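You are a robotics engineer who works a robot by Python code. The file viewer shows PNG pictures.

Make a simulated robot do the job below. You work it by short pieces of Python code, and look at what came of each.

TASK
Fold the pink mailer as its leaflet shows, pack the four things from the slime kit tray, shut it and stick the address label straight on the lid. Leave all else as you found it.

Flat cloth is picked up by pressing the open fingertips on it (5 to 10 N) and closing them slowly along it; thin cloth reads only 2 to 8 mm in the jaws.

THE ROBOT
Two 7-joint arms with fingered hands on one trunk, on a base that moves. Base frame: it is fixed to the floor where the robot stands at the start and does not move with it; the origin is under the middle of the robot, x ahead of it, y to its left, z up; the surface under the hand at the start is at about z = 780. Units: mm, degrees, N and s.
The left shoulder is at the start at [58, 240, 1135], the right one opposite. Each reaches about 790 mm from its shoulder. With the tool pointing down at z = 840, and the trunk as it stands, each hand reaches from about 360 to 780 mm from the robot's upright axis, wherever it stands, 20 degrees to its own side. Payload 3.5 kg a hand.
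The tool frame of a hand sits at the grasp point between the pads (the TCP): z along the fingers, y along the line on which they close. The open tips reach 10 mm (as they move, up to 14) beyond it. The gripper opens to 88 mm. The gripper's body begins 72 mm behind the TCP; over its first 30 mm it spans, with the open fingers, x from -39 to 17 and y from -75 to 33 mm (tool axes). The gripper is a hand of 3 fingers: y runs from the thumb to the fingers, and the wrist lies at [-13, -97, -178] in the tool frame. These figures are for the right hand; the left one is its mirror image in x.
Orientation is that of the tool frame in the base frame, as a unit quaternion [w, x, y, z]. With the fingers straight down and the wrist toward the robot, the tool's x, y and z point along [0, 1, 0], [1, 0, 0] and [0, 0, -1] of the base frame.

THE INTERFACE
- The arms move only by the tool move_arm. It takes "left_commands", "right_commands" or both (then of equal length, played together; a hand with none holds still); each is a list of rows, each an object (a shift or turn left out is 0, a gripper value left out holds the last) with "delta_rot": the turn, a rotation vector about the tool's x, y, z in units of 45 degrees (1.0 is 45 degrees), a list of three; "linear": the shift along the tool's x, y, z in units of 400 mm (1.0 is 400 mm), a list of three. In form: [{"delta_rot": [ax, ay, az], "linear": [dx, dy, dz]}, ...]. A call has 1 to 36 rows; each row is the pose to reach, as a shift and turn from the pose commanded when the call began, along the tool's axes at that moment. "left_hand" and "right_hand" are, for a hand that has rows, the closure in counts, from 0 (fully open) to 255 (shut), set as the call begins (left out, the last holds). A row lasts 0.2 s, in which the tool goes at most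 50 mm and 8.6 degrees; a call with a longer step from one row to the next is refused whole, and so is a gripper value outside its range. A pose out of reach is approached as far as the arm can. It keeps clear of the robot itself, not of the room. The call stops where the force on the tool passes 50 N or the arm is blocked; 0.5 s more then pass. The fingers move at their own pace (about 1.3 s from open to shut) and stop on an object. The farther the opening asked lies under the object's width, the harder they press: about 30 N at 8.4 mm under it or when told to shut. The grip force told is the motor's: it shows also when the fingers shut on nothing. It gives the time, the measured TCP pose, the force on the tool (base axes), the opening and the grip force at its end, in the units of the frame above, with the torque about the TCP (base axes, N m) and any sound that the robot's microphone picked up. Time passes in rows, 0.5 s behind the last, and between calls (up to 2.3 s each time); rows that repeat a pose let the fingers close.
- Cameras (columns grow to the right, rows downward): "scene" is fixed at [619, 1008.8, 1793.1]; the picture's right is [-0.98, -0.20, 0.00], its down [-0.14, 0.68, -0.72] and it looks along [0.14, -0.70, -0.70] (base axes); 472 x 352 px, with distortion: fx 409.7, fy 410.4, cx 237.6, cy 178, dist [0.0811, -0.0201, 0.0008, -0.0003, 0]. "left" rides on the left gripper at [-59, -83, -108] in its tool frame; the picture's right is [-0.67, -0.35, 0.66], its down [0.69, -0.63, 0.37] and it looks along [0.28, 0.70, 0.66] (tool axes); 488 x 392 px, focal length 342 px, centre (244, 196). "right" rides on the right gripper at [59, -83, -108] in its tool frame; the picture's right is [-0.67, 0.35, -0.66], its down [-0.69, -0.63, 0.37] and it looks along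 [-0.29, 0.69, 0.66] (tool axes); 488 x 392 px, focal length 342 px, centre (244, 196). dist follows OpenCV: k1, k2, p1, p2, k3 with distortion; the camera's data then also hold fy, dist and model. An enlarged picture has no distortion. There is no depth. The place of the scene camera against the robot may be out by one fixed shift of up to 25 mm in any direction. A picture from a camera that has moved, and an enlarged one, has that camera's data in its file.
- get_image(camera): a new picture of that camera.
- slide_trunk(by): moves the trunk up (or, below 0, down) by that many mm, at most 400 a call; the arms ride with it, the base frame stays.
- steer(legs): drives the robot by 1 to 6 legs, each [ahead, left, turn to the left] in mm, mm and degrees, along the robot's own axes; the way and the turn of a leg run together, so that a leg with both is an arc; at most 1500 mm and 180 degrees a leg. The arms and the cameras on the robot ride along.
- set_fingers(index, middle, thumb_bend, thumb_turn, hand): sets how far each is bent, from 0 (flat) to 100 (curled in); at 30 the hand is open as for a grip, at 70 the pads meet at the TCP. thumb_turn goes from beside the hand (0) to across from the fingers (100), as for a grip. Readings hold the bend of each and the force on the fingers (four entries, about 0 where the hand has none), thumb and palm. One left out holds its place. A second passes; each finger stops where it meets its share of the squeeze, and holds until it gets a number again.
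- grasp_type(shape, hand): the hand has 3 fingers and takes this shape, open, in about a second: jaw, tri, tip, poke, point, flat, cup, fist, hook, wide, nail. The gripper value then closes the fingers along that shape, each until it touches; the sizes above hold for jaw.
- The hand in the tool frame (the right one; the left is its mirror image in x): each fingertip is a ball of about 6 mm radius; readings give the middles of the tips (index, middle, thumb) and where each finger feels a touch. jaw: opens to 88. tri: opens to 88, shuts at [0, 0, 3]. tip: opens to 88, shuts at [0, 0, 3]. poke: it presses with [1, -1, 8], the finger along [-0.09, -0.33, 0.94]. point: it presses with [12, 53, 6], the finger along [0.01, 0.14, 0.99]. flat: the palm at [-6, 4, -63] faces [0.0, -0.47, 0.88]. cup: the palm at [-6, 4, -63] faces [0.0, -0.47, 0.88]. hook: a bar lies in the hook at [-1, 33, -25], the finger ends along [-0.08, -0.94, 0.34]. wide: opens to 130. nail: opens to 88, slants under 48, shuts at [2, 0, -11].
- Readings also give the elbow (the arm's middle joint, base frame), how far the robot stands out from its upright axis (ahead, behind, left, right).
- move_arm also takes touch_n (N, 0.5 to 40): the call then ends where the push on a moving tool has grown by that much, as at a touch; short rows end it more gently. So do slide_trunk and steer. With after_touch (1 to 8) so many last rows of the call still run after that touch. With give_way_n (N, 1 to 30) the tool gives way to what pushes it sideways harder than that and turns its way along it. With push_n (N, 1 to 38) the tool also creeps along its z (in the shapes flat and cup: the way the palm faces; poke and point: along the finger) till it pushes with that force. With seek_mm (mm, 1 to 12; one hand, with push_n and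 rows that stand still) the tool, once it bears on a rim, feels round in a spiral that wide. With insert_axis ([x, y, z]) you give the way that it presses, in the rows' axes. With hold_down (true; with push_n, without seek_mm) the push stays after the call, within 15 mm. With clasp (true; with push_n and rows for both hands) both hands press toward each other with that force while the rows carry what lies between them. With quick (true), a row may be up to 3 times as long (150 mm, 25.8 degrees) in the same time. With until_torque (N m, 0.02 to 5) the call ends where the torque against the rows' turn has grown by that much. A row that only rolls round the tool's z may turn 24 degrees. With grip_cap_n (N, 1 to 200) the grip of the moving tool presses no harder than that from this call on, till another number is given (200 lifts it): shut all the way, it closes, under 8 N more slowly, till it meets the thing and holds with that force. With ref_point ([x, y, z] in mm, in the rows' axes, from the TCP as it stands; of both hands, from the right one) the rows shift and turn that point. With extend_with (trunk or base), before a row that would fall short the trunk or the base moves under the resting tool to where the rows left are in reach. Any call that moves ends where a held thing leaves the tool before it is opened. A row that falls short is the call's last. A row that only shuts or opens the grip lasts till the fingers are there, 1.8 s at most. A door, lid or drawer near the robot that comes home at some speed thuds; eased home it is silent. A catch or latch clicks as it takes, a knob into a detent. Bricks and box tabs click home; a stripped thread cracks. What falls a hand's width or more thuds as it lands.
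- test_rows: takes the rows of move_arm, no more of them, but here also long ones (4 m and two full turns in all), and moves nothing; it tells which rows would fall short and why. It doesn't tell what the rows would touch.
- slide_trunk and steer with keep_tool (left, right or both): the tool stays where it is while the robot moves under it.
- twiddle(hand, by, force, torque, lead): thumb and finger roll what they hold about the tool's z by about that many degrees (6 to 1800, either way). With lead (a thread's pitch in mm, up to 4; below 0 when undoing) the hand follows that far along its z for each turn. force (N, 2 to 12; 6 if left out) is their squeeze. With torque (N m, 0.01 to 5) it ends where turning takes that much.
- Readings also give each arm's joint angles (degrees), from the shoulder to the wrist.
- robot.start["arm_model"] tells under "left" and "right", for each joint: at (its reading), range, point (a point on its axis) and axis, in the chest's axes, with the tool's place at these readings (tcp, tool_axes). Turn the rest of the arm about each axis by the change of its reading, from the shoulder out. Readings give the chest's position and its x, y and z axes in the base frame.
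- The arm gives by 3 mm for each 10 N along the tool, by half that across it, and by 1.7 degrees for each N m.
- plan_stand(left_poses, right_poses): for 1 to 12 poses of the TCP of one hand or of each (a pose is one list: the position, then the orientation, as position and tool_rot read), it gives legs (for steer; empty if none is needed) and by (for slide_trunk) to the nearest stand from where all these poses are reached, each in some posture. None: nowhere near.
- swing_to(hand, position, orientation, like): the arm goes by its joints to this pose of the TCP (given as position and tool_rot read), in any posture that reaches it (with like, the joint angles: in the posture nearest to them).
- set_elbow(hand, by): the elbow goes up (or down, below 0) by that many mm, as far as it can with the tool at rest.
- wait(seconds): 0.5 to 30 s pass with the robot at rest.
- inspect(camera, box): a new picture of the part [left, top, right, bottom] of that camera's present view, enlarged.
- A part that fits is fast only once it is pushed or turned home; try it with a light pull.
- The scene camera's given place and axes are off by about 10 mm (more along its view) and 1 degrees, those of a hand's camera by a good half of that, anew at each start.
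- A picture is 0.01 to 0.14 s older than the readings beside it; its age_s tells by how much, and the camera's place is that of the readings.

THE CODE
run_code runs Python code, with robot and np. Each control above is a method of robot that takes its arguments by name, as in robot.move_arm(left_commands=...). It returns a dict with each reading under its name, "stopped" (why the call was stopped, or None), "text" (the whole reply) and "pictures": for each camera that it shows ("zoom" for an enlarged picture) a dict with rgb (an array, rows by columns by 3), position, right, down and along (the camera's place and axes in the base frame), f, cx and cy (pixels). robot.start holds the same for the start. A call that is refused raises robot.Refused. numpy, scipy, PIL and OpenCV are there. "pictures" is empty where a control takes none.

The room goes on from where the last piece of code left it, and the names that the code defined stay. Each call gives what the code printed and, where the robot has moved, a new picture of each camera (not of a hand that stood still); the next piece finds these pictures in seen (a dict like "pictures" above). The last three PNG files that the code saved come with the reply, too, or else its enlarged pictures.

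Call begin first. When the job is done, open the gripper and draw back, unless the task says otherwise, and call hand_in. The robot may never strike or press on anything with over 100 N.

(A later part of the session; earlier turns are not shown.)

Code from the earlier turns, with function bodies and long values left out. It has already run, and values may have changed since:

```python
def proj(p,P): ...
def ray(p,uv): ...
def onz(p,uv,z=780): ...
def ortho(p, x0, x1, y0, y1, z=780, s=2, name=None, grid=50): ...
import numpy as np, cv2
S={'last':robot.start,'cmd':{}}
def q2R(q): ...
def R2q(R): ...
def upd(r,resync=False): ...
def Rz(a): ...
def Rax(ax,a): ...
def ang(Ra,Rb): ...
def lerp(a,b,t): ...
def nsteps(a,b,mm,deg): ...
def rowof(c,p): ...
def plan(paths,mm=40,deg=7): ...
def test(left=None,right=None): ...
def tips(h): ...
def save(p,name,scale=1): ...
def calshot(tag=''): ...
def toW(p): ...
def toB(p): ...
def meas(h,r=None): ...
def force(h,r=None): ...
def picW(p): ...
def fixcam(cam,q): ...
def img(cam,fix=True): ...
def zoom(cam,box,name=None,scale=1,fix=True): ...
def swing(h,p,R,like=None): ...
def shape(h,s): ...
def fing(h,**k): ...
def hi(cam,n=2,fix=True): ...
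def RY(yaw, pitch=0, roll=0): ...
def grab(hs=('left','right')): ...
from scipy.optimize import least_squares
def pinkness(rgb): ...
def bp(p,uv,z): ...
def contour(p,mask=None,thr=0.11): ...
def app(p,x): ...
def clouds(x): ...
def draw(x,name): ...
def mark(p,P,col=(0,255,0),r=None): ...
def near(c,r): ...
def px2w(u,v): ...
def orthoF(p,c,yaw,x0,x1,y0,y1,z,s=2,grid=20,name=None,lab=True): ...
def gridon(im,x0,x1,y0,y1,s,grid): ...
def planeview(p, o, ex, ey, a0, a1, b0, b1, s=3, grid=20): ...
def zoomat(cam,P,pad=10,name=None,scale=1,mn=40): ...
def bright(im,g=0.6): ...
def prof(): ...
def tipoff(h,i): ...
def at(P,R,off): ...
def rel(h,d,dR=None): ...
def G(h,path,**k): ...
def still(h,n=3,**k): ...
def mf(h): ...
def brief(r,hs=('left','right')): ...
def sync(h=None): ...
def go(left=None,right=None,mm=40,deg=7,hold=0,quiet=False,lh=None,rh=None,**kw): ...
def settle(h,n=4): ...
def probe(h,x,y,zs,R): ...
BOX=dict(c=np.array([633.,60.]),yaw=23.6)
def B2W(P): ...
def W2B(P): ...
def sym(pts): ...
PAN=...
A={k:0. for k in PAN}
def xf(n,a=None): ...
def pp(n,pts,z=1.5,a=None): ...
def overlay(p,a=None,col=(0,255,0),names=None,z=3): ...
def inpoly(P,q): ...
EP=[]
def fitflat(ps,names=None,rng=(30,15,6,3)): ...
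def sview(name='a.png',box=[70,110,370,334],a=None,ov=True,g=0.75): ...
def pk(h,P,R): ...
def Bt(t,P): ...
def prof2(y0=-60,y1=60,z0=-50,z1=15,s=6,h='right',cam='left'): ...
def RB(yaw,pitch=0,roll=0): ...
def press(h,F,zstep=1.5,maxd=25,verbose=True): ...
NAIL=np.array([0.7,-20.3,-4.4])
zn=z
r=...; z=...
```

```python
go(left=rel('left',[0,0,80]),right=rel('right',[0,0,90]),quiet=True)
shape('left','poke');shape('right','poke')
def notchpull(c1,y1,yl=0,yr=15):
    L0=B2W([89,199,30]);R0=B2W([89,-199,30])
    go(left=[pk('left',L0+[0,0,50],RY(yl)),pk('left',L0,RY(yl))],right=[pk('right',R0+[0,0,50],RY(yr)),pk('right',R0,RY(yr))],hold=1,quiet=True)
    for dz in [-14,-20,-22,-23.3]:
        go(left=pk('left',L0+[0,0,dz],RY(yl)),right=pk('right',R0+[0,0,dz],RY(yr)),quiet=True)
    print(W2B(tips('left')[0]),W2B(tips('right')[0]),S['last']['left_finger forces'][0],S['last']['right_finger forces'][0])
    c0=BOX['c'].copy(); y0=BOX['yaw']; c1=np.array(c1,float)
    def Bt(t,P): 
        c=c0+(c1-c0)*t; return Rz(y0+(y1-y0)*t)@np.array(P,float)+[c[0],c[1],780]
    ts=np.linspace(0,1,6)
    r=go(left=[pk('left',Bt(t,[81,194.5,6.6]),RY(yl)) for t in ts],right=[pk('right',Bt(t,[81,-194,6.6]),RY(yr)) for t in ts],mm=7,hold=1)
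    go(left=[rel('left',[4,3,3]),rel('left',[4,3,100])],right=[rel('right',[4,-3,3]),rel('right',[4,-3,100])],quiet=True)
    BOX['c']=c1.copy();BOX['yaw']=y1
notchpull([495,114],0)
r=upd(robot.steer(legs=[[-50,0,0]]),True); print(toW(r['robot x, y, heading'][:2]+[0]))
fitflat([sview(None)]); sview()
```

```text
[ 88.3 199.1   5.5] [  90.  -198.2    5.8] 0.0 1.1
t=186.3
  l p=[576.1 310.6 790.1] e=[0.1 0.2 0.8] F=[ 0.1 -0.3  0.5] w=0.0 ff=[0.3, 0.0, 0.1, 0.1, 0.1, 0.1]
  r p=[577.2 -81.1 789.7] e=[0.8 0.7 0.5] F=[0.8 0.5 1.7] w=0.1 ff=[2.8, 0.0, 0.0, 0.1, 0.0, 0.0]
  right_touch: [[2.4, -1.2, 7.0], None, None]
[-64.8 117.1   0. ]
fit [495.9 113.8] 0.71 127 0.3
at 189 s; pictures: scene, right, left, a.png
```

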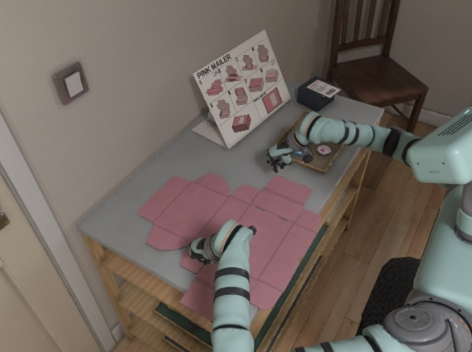

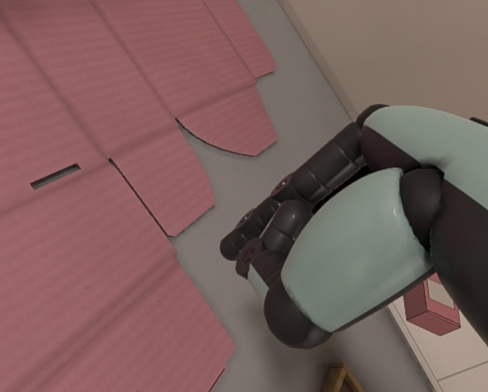

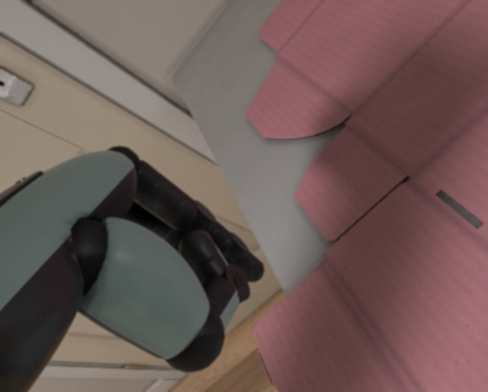

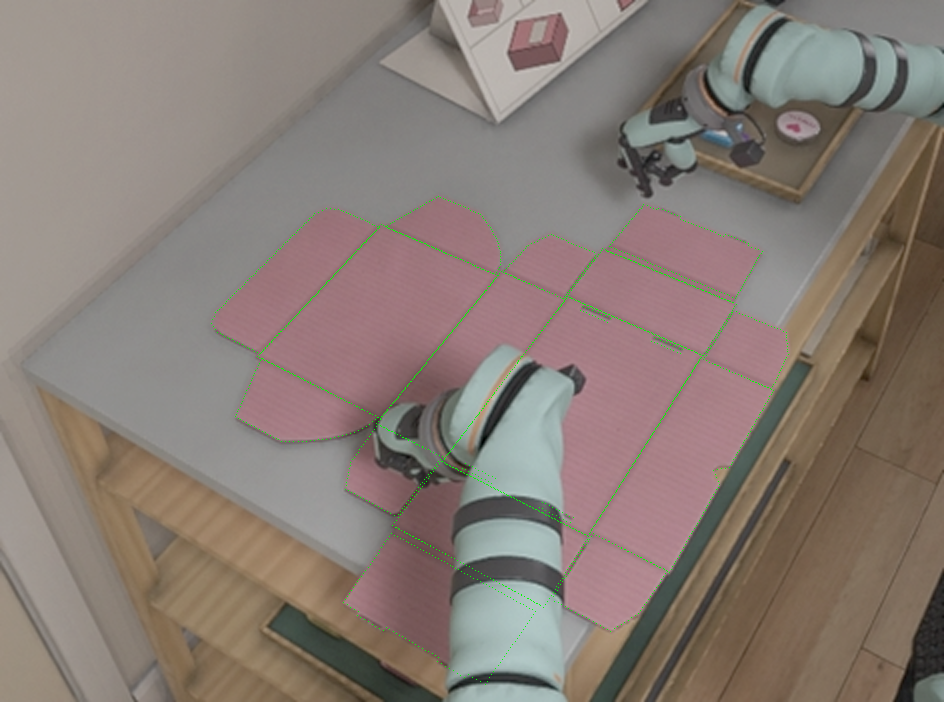

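```python
def holdL(X=20,Y=60,yaw=-80,F=12,v=70):
    G('left',(B2W([X,Y+20,110]),RB(yaw,1)),quiet=True)
    if S['last']['left_shape']!='jaw': shape('left','jaw')
    G('left',(B2W([X,Y,16]),RB(yaw,1)),lh=v,hold=3,quiet=True,mm=25); press('left',F)
G('right',(B2W([-135,-60,90]),RB(0,10)),quiet=True)
holdL()
shape('right','nail'); still('right',5,rh=140,quiet=True); fing('right',index=0,middle=0); still('right',5,quiet=True)
print(S['last']['right_fingertips'])
TH=np.array([1,-26.3,-11.6])
def fw(th,r,Y=-50,off=7.8):
    t=np.radians(th); return B2W([-77-r*np.cos(t)-off*np.sin(t),Y,1.5+r*np.sin(t)-off*np.cos(t)])
Rf=RB(0,20)
test(right=[at(B2W([-172,-50,-10]),Rf,TH)])
G('right',[at(B2W([-172,-50,40]),Rf,TH),at(B2W([-172,-50,-10]),Rf,TH),at(B2W([-150,-50,-10]),Rf,TH)],mm=20,hold=1)
for th in [0,3,6,10,15,20,30]:
    r=G('right',at(fw(th,73-th*0.25),Rf,TH),hold=1,quiet=True,mm=8); print(th,r['right_finger forces'][4],mf('right'),r.get('right_touch'),r['right_fingertips'][2])
A['front']=30; sview()
```

```text
press left [20.2 60.7  6.7] [-0.8  0.2 12.1] [3.1, 0.9, 0.1, 0.1, 8.0, 0.0]
[[10.7, 80.5, -19.4], [-8.6, 79.5, -9.7], [0.0, -27.2, -10.9]]
every row is in reach
right fingertips at the last pose, as now bent (base frame): [[644.0, 267.0, 815.0], [640.0, 248.0, 804.0], [548.0, 290.0, 769.0]]
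t=210.8
  r p=[372.4  60.3 767.2] e=[-1.8 -0.7 -0.6] F=[-0.2 -0.5  0. ] w=93.6 ff=[0.0, 0.0, 0.0, 0.0, 0.0, 0.0]
  left_touch: [[-7.7, 38.1, 11.0], [7.6, 37.0, 10.3], [-3.4, -41.7, 9.1]]
0 0.0 [-0.2 -0.4 -0.2] None [0.0, -27.2, -10.9]
3 0.8 [-0.1 -0.5 -0.9] [None, None, [0.1, -26.3, -17.4]] [0.0, -27.2, -10.9]
6 1.5 [-0.7  0.1 -0.5] [None, None, [-0.5, -25.2, -16.9]] [0.0, -27.2, -10.9]
10 2.4 [-1.5 -1.1 -2.1] [None, None, [-0.2, -25.3, -15.1]] [0.0, -27.8, -10.8]
15 3.1 [-1.1 -0.6 -2.9] [None, None, [0.1, -25.1, -14.7]] [0.3, -28.9, -10.6]
20 3.7 [-2.  -1.  -3.2] [None, None, [-0.3, -26.2, -14.7]] [0.3, -28.9, -10.6]
30 4.5 [-2.7 -1.8 -4.3] [None, None, [-0.6, -26.1, -12.8]] [-0.4, -30.0, -10.9]
at 215 s; pictures: scene, right, left, a.png
```

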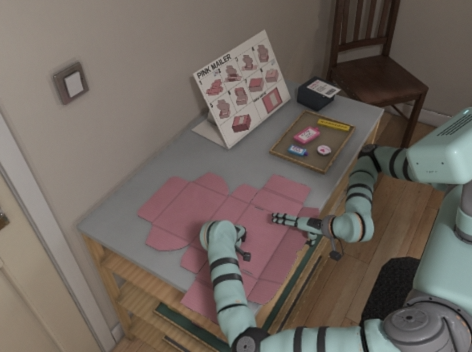

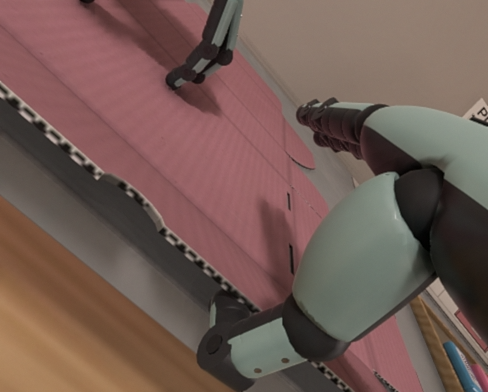

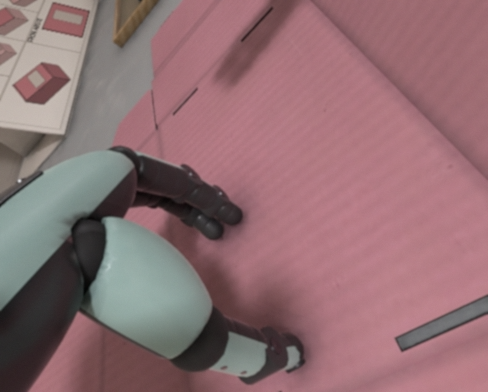

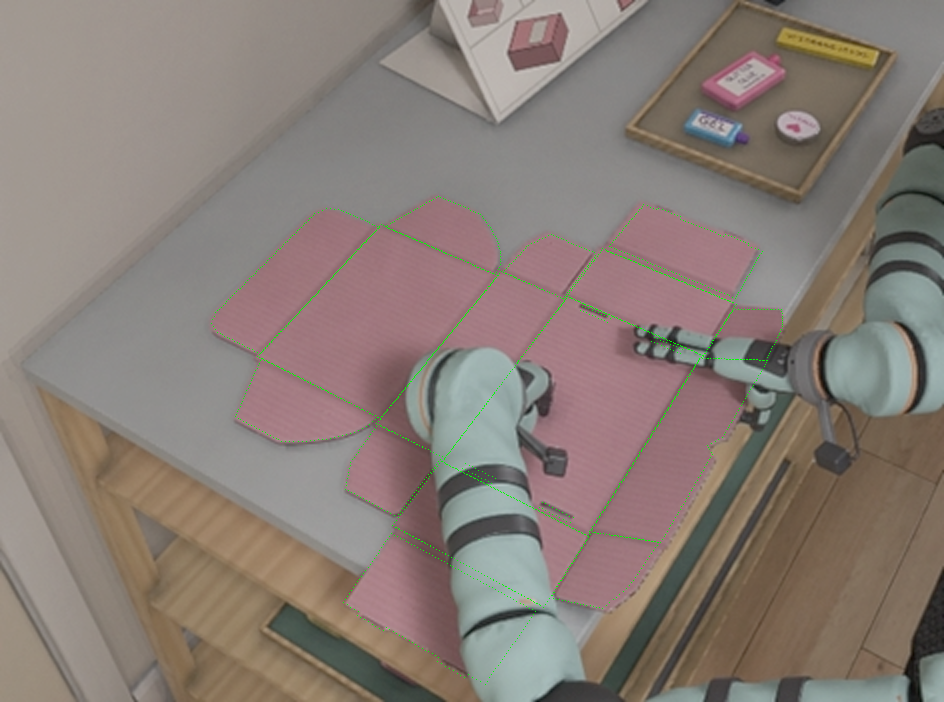

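```python
def fwr(th): return max(62,73-th*0.25)
def sweep(ths,Y):
    for th in ths:
        r=G('right',at(fw(th,fwr(th),Y),Rf,TH),hold=1,quiet=True,mm=8); print(th,r['right_finger forces'][4],mf('right'),r['right_fingertips'][2],mf('left'))
sweep([24,18,12,8,4],-50)
press('left',22)
sweep([4,15,30,45,60,50,40,30,22],-30)
A['front']=25; fitflat([sview(None)],names=['iL','iR','sL','sR','dL','dR','tuck','beL','beR'],rng=(6,3)); sview()
```

```text
24 2.9 [-0.8 -0.6 -1.8] [-0.6, -28.4, -11.6] [ 1.2 -1.  12.4]
18 2.8 [-1.4 -1.5 -1.9] [0.4, -28.2, -10.3] [ 0.2  0.2 12.5]
12 1.0 [-0.3 -0.5 -0.8] [0.4, -28.2, -10.3] [ 0.7 -0.9 12.5]
8 0.4 [ 0.5 -0.4 -0.2] [0.4, -26.9, -10.6] [ 0.5 -1.3 11.9]
4 0.0 [-0.3 -0.9 -0.8] [0.4, -26.9, -10.6] [ 0.6 -1.6 12. ]
press left [20.2 60.7  1.4] [-0.   0.5 23. ] [6.1, 1.9, 0.0, 0.0, 14.6, 0.1]
4 0.1 [-0.2 -0.2 -1.9] [0.4, -26.9, -10.6] [-0.4 -0.4 22.3]
15 2.0 [-1.5  0.3 -2.7] [0.6, -28.1, -10.8] [-0.3 -0.4 22.1]
30 4.3 [-3.8 -1.2 -2.3] [0.0, -30.0, -11.6] [-0.1 -0.8 22.1]
45 4.6 [-3.8 -0.5 -2.9] [0.0, -30.0, -11.6] [ 1.2 -0.5 23. ]
60 4.6 [-4.3 -0.1 -1. ] [0.0, -30.0, -11.6] [ 0.2  0.2 22.3]
50 2.3 [-2.  -0.5 -2.2] [0.4, -28.8, -10.8] [ 0.6 -1.  21.5]
40 1.2 [-1.1  0.1 -1.3] [0.2, -28.6, -11.2] [-1.   0.6 21.5]
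30 0.4 [-0.1 -0.5  0.2] [-0.1, -26.6, -11.2] [ 0.5  0.3 20.9]
22 0.0 [0.3 0.1 0.3] [-0.1, -26.6, -11.2] [ 0.3  0.3 22.5]
fit [497.8 113. ] 1.45 80 0.15
at 229 s; pictures: scene, right, a.png
```

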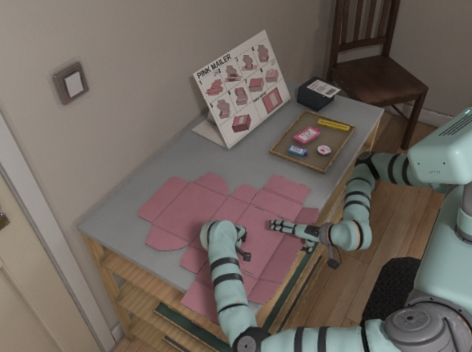

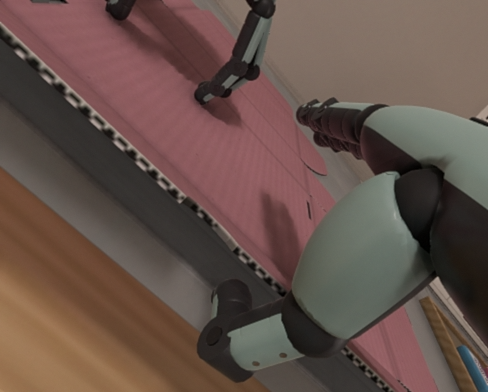

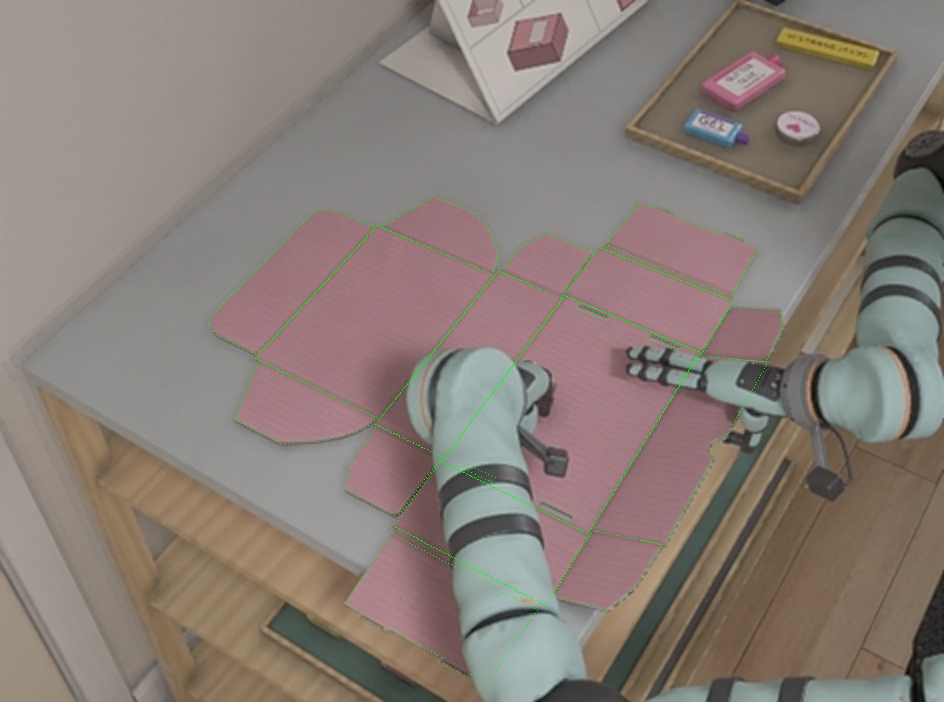

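```python
def arc(ths,Y): 
    r=G('right',[at(fw(th,fwr(th),Y),Rf,TH) for th in ths],hold=1,quiet=True,mm=8); print(ths[-1],r['right_finger forces'],mf('right'),r['right_fingertips'][2],mf('left'))
arc([30,40,50,60,70,80,90],-30); arc([100,105],-30); arc([112,120],-30)
A['front']=115; sview('b.png')
for t in [110,100,90,84,78,70]: arc([t],-30)
A['front']=85; fitflat([sview(None)],names=['iL','iR','sL','sR','dL','dR','tuck','beL','beR'],rng=(6,3)); sview()
```

```text
90 [0.1, 0.0, 0.0, 0.0, 3.9, 0.0] [-3.4  0.9 -1.7] [0.0, -30.1, -10.7] [ 0.9 -1.1 22.1]
105 [0.0, 0.0, 0.0, 0.0, 4.0, 0.1] [-4.5  0.1  0. ] [1.1, -30.2, -10.8] [ 0.6 -1.6 21.6]
120 [0.1, 0.0, 0.0, 0.0, 3.9, 0.0] [-4.1 -0.5  1.4] [-0.8, -30.0, -10.8] [ 1.6 -0.2 20.9]
110 [0.0, 0.1, 0.0, 0.1, 2.0, 0.0] [-2.4 -0.   0.7] [0.1, -28.6, -10.9] [-0.7 -0.2 21.6]
100 [0.0, 0.1, 0.0, 0.1, 1.5, 0.1] [-2.2  0.1  1. ] [0.9, -28.8, -11.2] [-0.2 -0.5 22.1]
90 [0.0, 0.0, 0.0, 0.0, 0.6, 0.0] [-0.7 -0.1 -1.1] [0.9, -28.8, -11.2] [ 0.6 -2.  21.8]
84 [0.1, 0.0, 0.0, 0.1, 0.4, 0.0] [-0.4 -0.7  0.3] [0.0, -27.0, -10.8] [ 0.4 -1.  21.5]
78 [0.0, 0.0, 0.0, 0.1, 0.1, 0.0] [ 0.2  0.6 -0.4] [0.0, -27.0, -10.8] [-0.4  0.1 21.6]
70 [0.1, 0.0, 0.1, 0.0, 0.0, 0.1] [ 0.3 -0.2 -1.4] [0.0, -27.0, -10.8] [-1.  -0.2 21. ]
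fit [497.8 113.1] 1.46 71 0.27
at 238 s; pictures: scene, right, b.png, a.png
```

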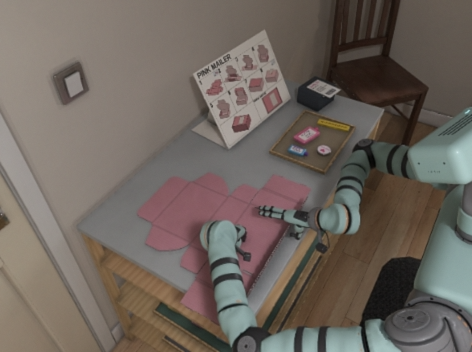

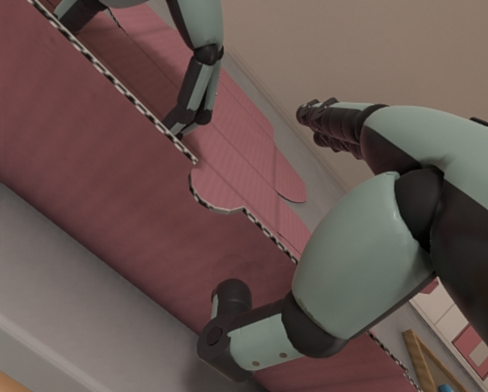

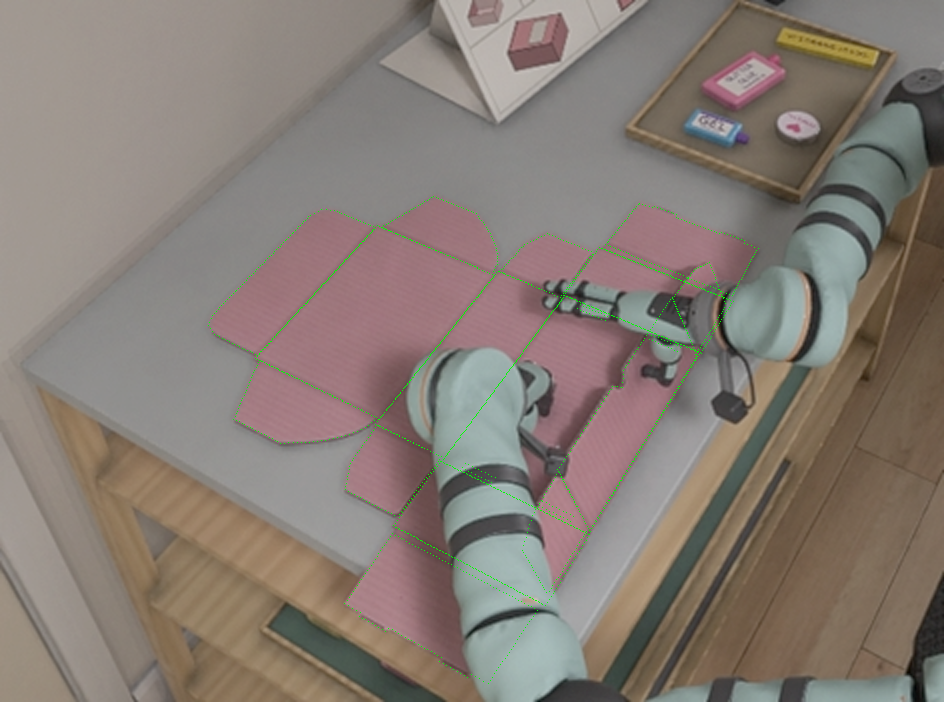

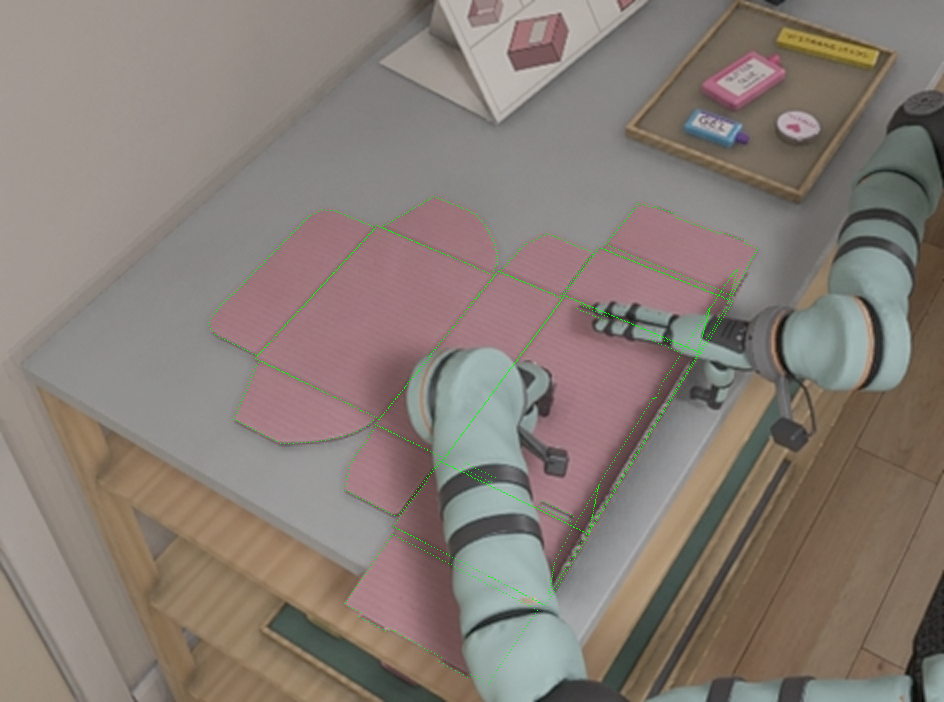

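```python
def topedge(n):
    P=np.array(PAN[n][3],float); return P
def ovl_multi(p,key,vals,names,scale=1):
    im=bright(p['rgb'],0.75); q=dict(p)
    cols=[(0,255,0),(255,255,0),(0,255,255),(255,255,255),(0,0,255)]
    for v,c in zip(vals,cols):
        a=dict(A); a[key]=v; q['rgb']=im; im=overlay(q,a,c,names,z=1.5)
    return im
arc([80,90,100,110,120,125,129],-30)
arc([120,110,100,90,80,72],-30)
p=hi('right'); save(ovl_multi(p,'front',[84,87,90],['front','feL','feR']),'a.png',1.3)
```

```text
129 [0.1, 0.1, 0.0, 0.0, 4.6, 0.0] [-3.5  0.5  2.1] [-0.3, -29.7, -11.2] [ 0.2 -1.  21.6]
72 [0.1, 0.0, 0.0, 0.1, 0.0, 0.0] [0.2 0.1 0.2] [0.2, -27.1, -11.0] [ 0.1 -0.7 21.9]
at 243 s; pictures: scene, right, a.png
```

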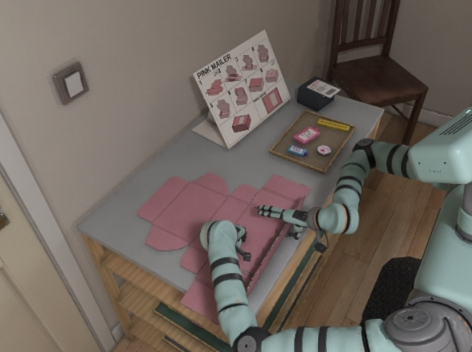

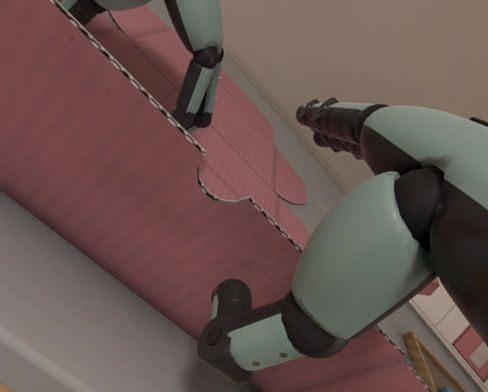

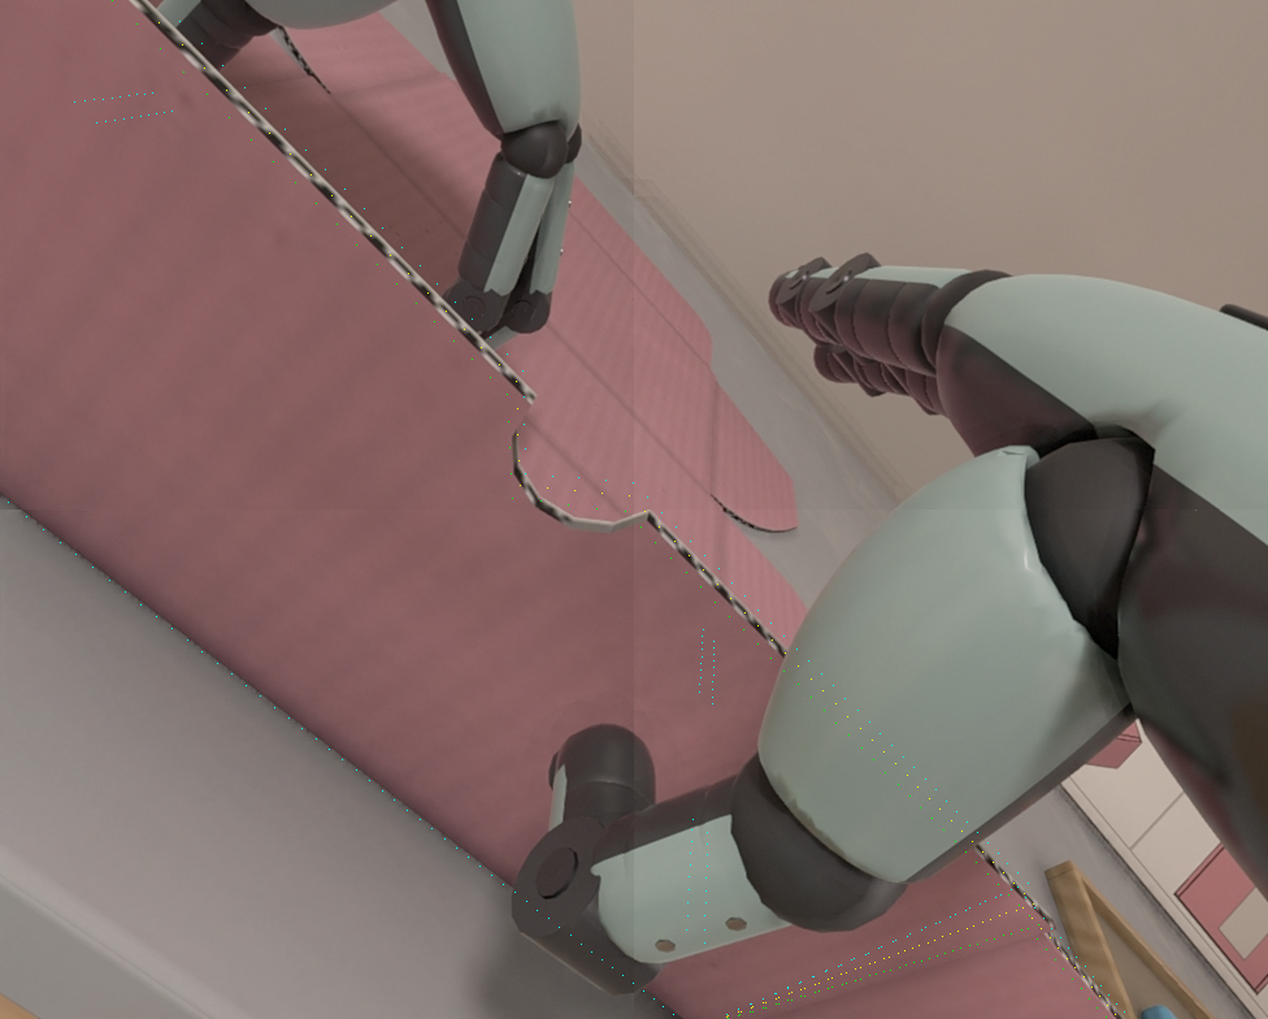

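```python
A['front']=87
G('right',[rel('right',[-10,0,0]),rel('right',[-10,0,90])],quiet=True)
G('left',rel('left',[0,0,130]),quiet=True,mm=25)
go(right=([470,-90,950],RY(10)),quiet=True)
G('left',([450,400,1000],RY(20,20)),quiet=True,hold=1); a=img('left')['rgb']
G('left',([420,430,1020],RY(65,25)),hold=1); b=img('left')['rgb']
save(np.hstack([a,b]),'a.png',1.4)
```

```text
[left off target by 8.0 mm 6.1 deg]
t=254.4
  l p=[ 426.2  426.2 1016.7] e=[0. 0. 0.] F=[-0.3  0.6 -0.8] w=63.3 ff=[0.1, 0.1, 0.0, 0.0, 0.0, 0.0]
  left hand out of reach, approached as far as the arm can: row 7 (row 7: joint 3, 7 at its end (1 is at the shoulder); short by 6.0 mm and 6.0 degrees)
at 254 s; pictures: scene, right, left, a.png
```

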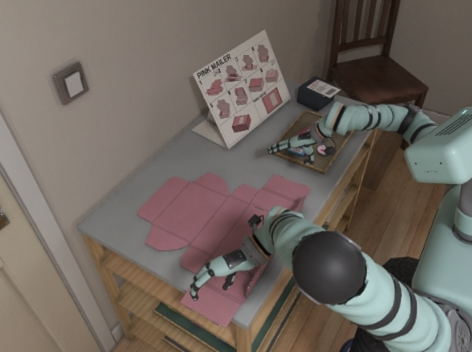

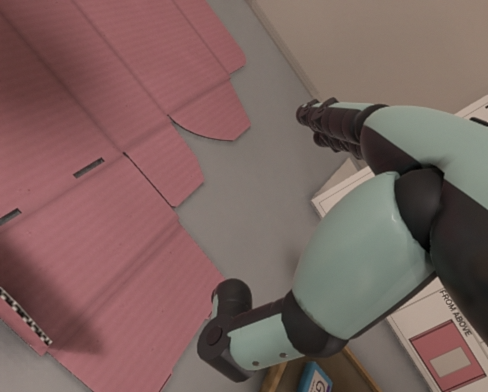

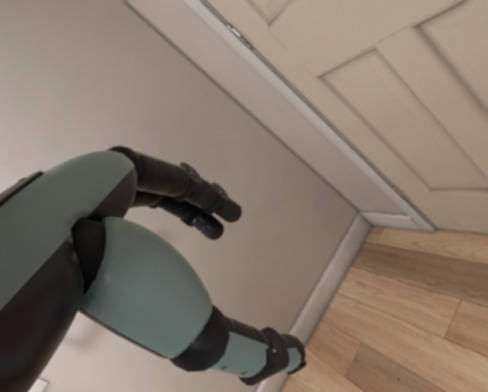

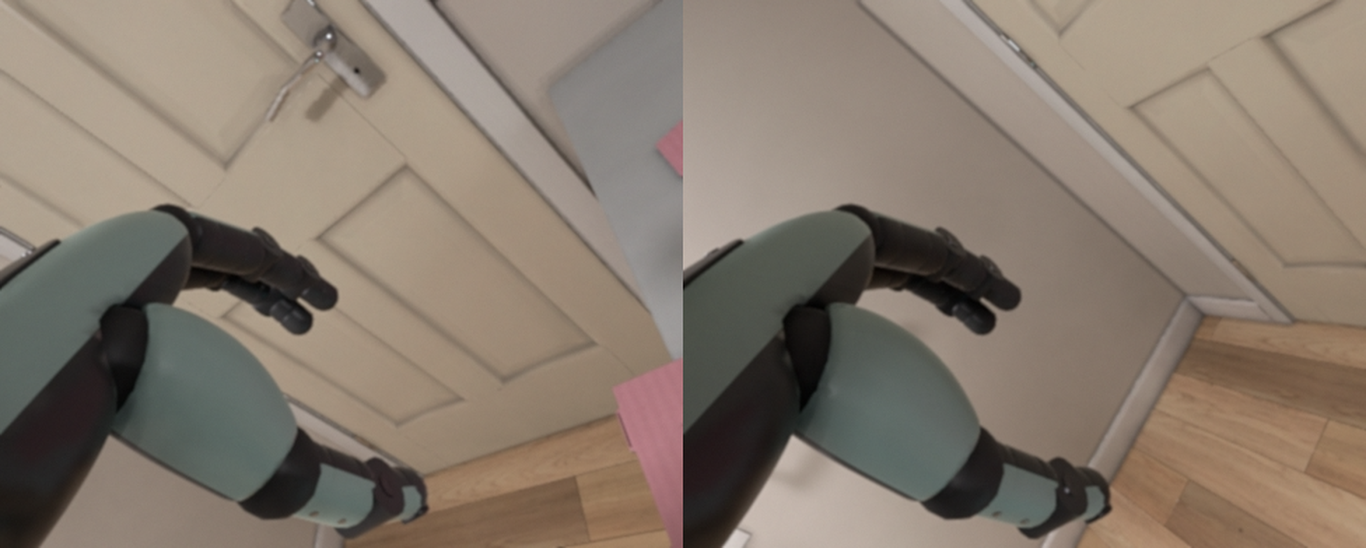

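```python
G('left',([520,330,950],RY(-10,0)),quiet=True)
r=S['last']; print(r['left_joint angles'],toW(r['left_elbow']),r['right_joint angles'],toW(r['right_elbow']))
shape('left','poke');shape('right','poke')
FLAT=['iL','iR','sL','sR','dL','dR','tuck','beL','beR']
notchpull([488,218],0,yl=-10)
fitflat([sview(None)],names=FLAT); sview(box=[70,130,350,340])
r=S['last']; print(r['left_joint angles'],toW(r['left_elbow']),r['right_joint angles'],toW(r['right_elbow']))
```

```text
[122.9, 76.5, -109.2, 110.4, 91.4, -55.1, 72.9] [ 229.4  554.5 1212. ] [64.7, 65.4, -30.9, 121.1, 93.7, -106.4, 83.7] [ 229.6 -346.7 1030.3]
[ 89.9 199.3   6.8] [  89.6 -198.9    5.4] 0.0 0.3
t=269.0
  l p=[569.4 413.4 789.2] e=[ 0.  -0.8 -0. ] F=[-0.2  0.2  0.2] w=0.0 ff=[0.0, 0.1, 0.1, 0.0, 0.1, 0.1]
  r p=[568.5  21.2 790.5] e=[-0.9 -1.   1.3] F=[ 0.9 -1.5  3.8] w=0.3 ff=[4.6, 0.0, 0.0, 0.0, 0.0, 0.0]
  right_touch: [[2.1, 1.2, 7.1], None, None]
fit [493.4 144.8] 0.17 63 0.35
[112.8, 76.1, -113.7, 93.0, 95.2, -37.9, 47.9] [ 233.1  561.8 1180.8] [70.4, 35.8, -36.6, 90.9, 72.2, -99.6, 66.8] [ 297.9 -219.2  967.8]
at 271 s; pictures: scene, right, left, a.png
```

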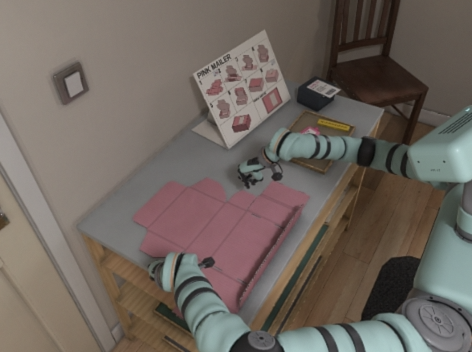

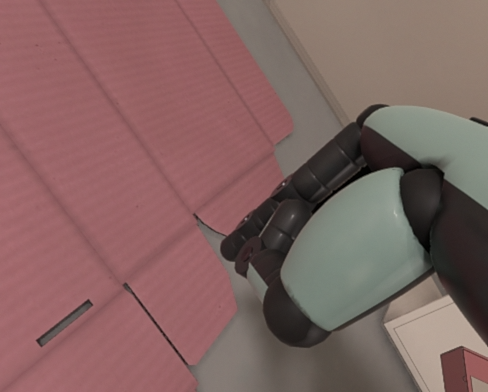

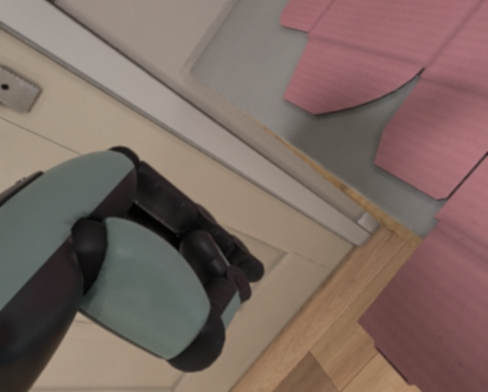

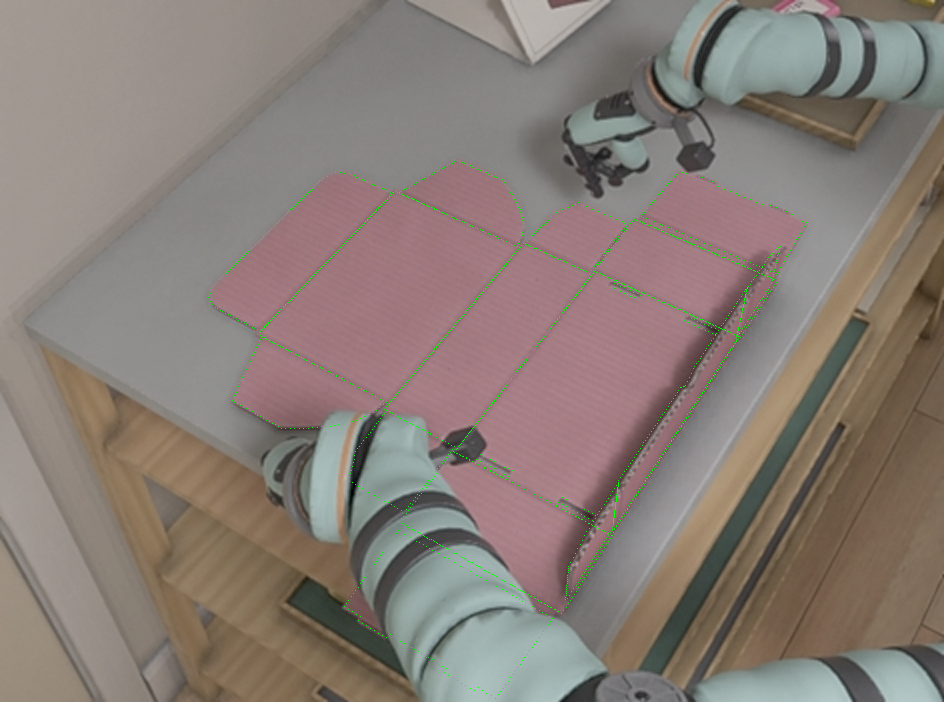

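```python
G('left',([520,440,950],RY(-20,0)),quiet=True)
G('right',(B2W([-78,-35,130]),RB(0)),quiet=True)
shape('right','jaw')
r=G('right',(B2W([-78.5,-35,52]),RB(0,-3)),rh=150,hold=2,mm=25)
r=still('right',6,rh=255,grip_cap_n=18)
p=hi('right'); save(overlay(p),'b.png')
r=G('right',rel('right',[0,35,0]),mm=7,hold=1)
BOX['c']=BOX['c']+[0,35]; fitflat([sview(None)],names=FLAT); sview(box=[70,130,350,340])
```

```text
t=276.3
  r p=[414.2 110.2 831.6] e=[-0.8  0.6 -0.4] F=[ 0.1  0.2 -0.3] w=36.1 ff=[0.1, 0.0, 0.0, 0.0, 0.1, 0.1]
t=279.1
  r p=[414.7 109.7 831.5] e=[-0.3  0.1 -0.5] F=[ 0.  -0.1  0.1] w=0.0 ff=[11.1, 6.6, 0.0, 0.0, 17.7, 0.0]
  right_touch: [[5.7, -2.0, 3.5], [-6.6, -1.5, 3.6], [1.4, -5.3, 1.3]]
t=280.5
  r p=[413.1 144.2 830.8] e=[-1.7 -0.4 -1.1] F=[ 0.7 -0.1  0.9] w=0.0 ff=[12.7, 5.5, 0.1, 0.0, 17.6, 0.1]
  right_touch: [[7.8, -0.5, 3.4], [-6.4, -3.5, 3.1], [0.6, -4.9, 1.6]]
fit [492.7 176.1] -4.88 57 0.43
at 281 s; pictures: scene, right, left, b.png, a.png
```

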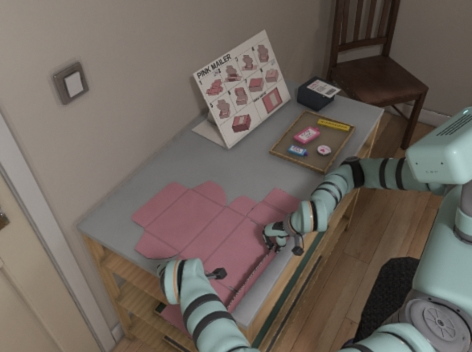

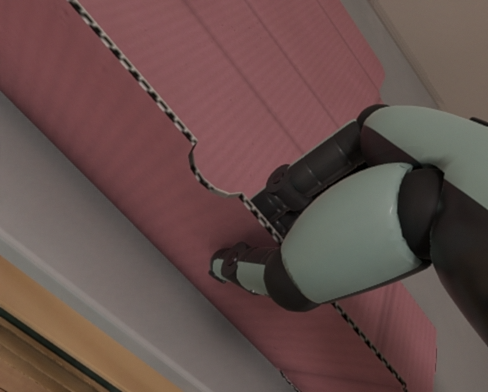

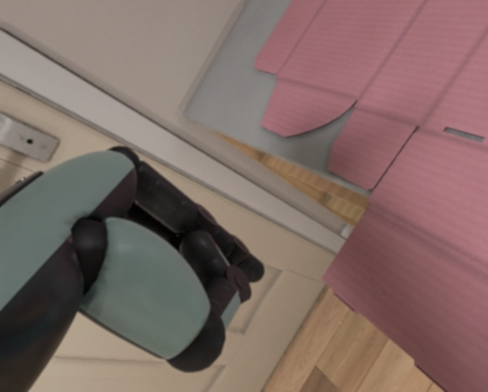

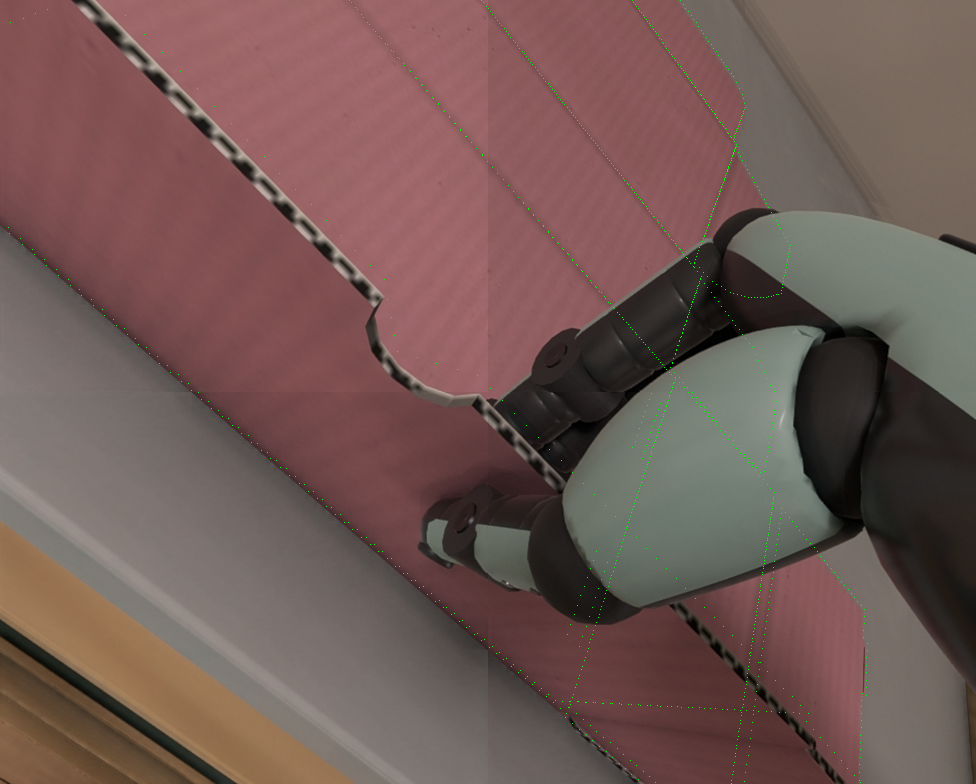

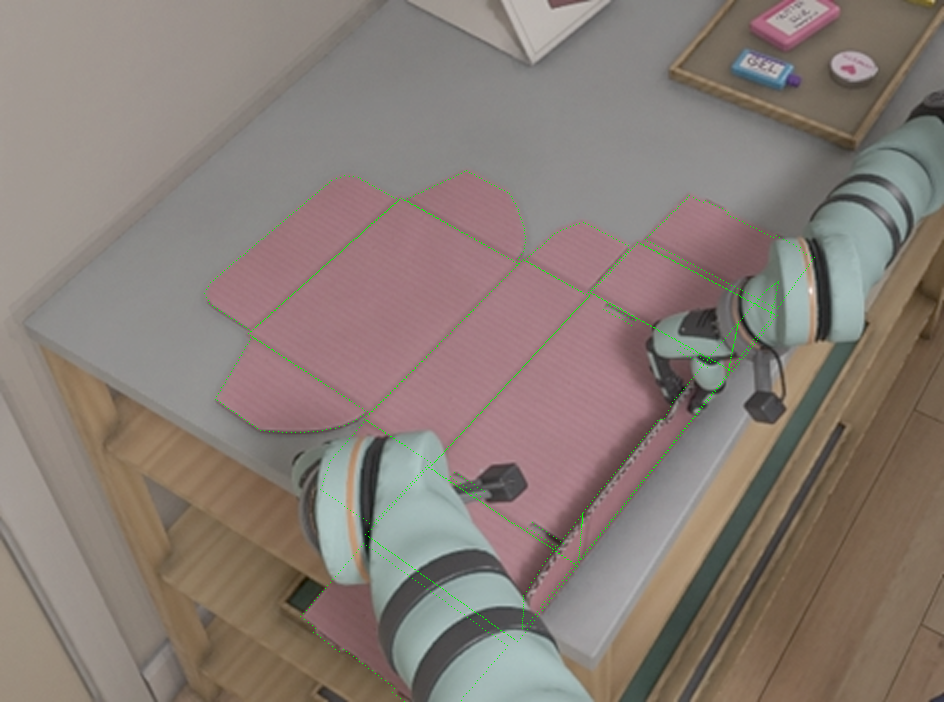

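```python
r=G('right',rel('right',[0,40,0],Rz(7)),mm=6,hold=1)
BOX['c']=BOX['c']+[0,43]; BOX['yaw']=0; fitflat([sview(None)],names=FLAT); sview(box=[70,130,350,340])
```

```text
t=282.6
  r p=[414.8 185.4 831.5] e=[ 0.   0.7 -0.3] F=[ 0.1 -0.3 -0.2] w=0.0 ff=[14.2, 2.1, 0.0, 0.0, 16.5, 0.0]
  right_touch: [[6.5, 0.2, 3.9], [-9.2, -5.0, 2.8], [2.0, -5.2, 1.7]]
Traceback (most recent call last):
  File "code38", line 3, in <module>
    BOX['c']=BOX['c']+[0,43]; BOX['yaw']=0; fitflat([sview(None)],names=FLAT); sview(box=[70,130,350,340])
                                            ~~~~~~~^^^^^^^^^^^^^^^^^^^^^^^^^^
  File "code20", line 52, in fitflat
    M=np.array(rows); s=least_squares(lambda y:M[:,:3]@(y*[1,1,0.005])-M[:,3],np.zeros(3),loss='cauchy',f_scale=max(0.7,rg/6))
                        ~~~~~~~~~~~~~^^^^^^^^^^^^^^^^^^^^^^^^^^^^^^^^^^^^^^^^^^^^^^^^^^^^^^^^^^^^^^^^^^^^^^^^^^^^^^^^^^^^^^^^^
  File "code20", line 52, in <lambda>
    M=np.array(rows); s=least_squares(lambda y:M[:,:3]@(y*[1,1,0.005])-M[:,3],np.zeros(3),loss='cauchy',f_scale=max(0.7,rg/6))
                                               ~^^^^^^
IndexError: too many indices for array: array is 1-dimensional, but 2 were indexed
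at 283 s; pictures: scene, right, 409_zoom.png
```

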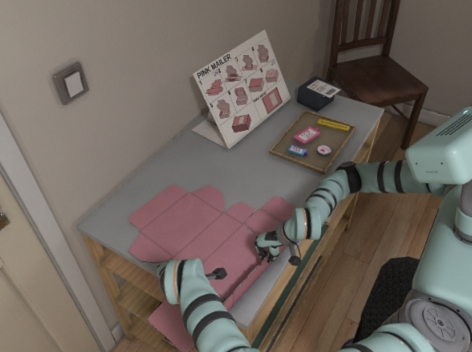

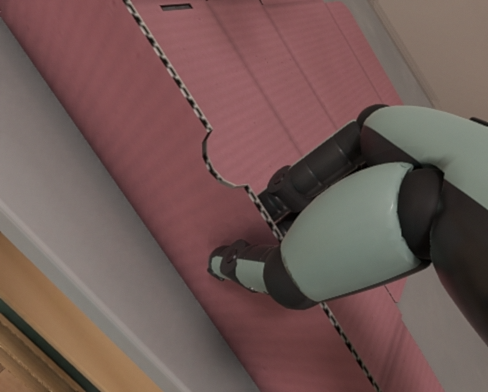

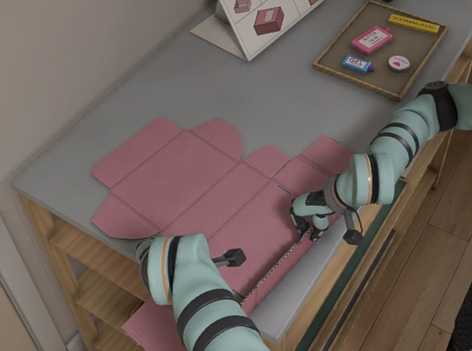

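```python
def fitflat(ps,names=None,rng=(30,15,6,3),quiet=False):
    E=[e for e in EP if names is None or e[0] in names]
    Q=np.array([e[1] for e in E]); N=np.array([e[2] for e in E]); ks=[pinkness(p['rgb']) for p in ps]
    for rg in rng:
        ds=np.arange(-rg-3,rg+3.01,0.5); rows=[]
        for p,k in zip(ps,ks):
            X=B2W(np.c_[(Q[:,None,:]+N[:,None,:]*ds[None,:,None]).reshape(-1,2),np.full(len(Q)*len(ds),2.5)])
            uv=(proj(p,X)-0.5).astype(np.float32).reshape(len(Q),len(ds),2)
            v=cv2.remap(k,uv[...,0],uv[...,1],cv2.INTER_LINEAR,borderValue=float('nan'))
            g=v[:,:-8]-v[:,8:]; g=np.nan_to_num(g*((v[:,:-8]>0.13)&(v[:,8:]<0.08)&(v[:,8:]>-0.01)))
            for i in range(len(Q)):
                j=g[i].argmax()
                if g[i,j]>0.08:
                    w=slice(max(0,j-5),j+6); d=(g[i,w]*ds[4:-4][w]).sum()/g[i,w].sum(); rows.append([N[i,0],N[i,1],-Q[i,1]*N[i,0]+Q[i,0]*N[i,1],d])
        if len(rows)<6:
            if not quiet: print('fit failed')
            return 0
        M=np.array(rows); s=least_squares(lambda y:np.r_[M[:,:3]@(y*[1,1,0.005])-M[:,3],y*0.02],np.zeros(3),loss='cauchy',f_scale=max(0.7,rg/6))
        BOX['c']=B2W([s.x[0],s.x[1],0])[:2]; BOX['yaw']+=np.degrees(s.x[2]*0.005)
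    if not quiet: print('fit',BOX['c'],round(BOX['yaw'],2),len(M),round(np.median(np.abs(s.fun)),2))
    return (np.abs(s.fun)<1).sum()
def fitmulti(ps,names,c,yaws):
    best=(-1,)
    for y in yaws:
        BOX['c']=np.array(c,float);BOX['yaw']=y; n=fitflat(ps,names,rng=(20,10,6,3),quiet=True)
        if n>best[0]: best=(n,BOX['c'].copy(),BOX['yaw'])
    BOX['c'],BOX['yaw']=best[1:]; print(best)
SB=[70,130,350,340]
fitmulti([sview(None,SB),hi('left')],FLAT,[495,210],[-15,-10,-5,0]); sview(box=SB)
```

```text
(np.int64(157), array([495.5, 209.8]), np.float64(-8.70907687508853))
at 283 s; pictures: a.png
```

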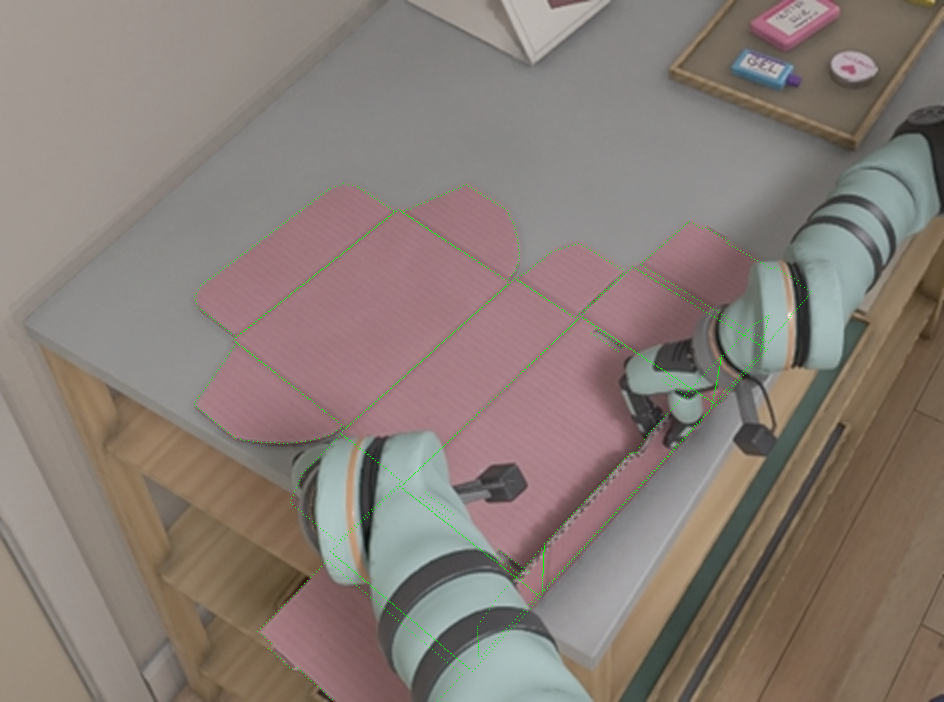

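```python
piv=B2W([-78,-35,0]); 
G('left',[pk('left',B2W([92,202,60]),RY(-10)),pk('left',B2W([92,202,1]),RY(-10))],quiet=True,mm=25)
P0=B2W([84.5,199,1])
path=[pk('left',piv+Rz(a)@(P0-piv),RY(-10)) for a in np.linspace(0,10,6)]
Rr=S['cmd']['right']
r=go(left=path,right=[(Rr[0],Rz(-a*0.5)@Rr[1]) for a in np.linspace(0,10,6)],mm=6,hold=1)
fitmulti([sview(None,SB),hi('left')],FLAT,[490,224],[-3,0,3]); sview(box=SB)
```

```text
t=288.8
  l p=[568.5 426.2 783.7] e=[-1.8 -0.2  0.1] F=[-0.3  1.2 -0.9] w=0.0 ff=[0.1, 0.0, 0.0, 0.0, 0.0, 0.0]
  r p=[414.7 182.7 831. ] e=[-0.1 -2.  -0.8] F=[ 0.  -0.4 -0.3] w=0.0 ff=[12.3, 4.5, 0.0, 0.1, 17.2, 0.0]
  right_touch: [[3.9, -1.6, 3.3], [-8.1, -2.6, 3.6], [-0.7, -5.3, 1.0]]
(np.int64(89), array([488.7, 218. ]), np.float64(-0.6183021386115424))
at 289 s; pictures: scene, right, left, a.png
```

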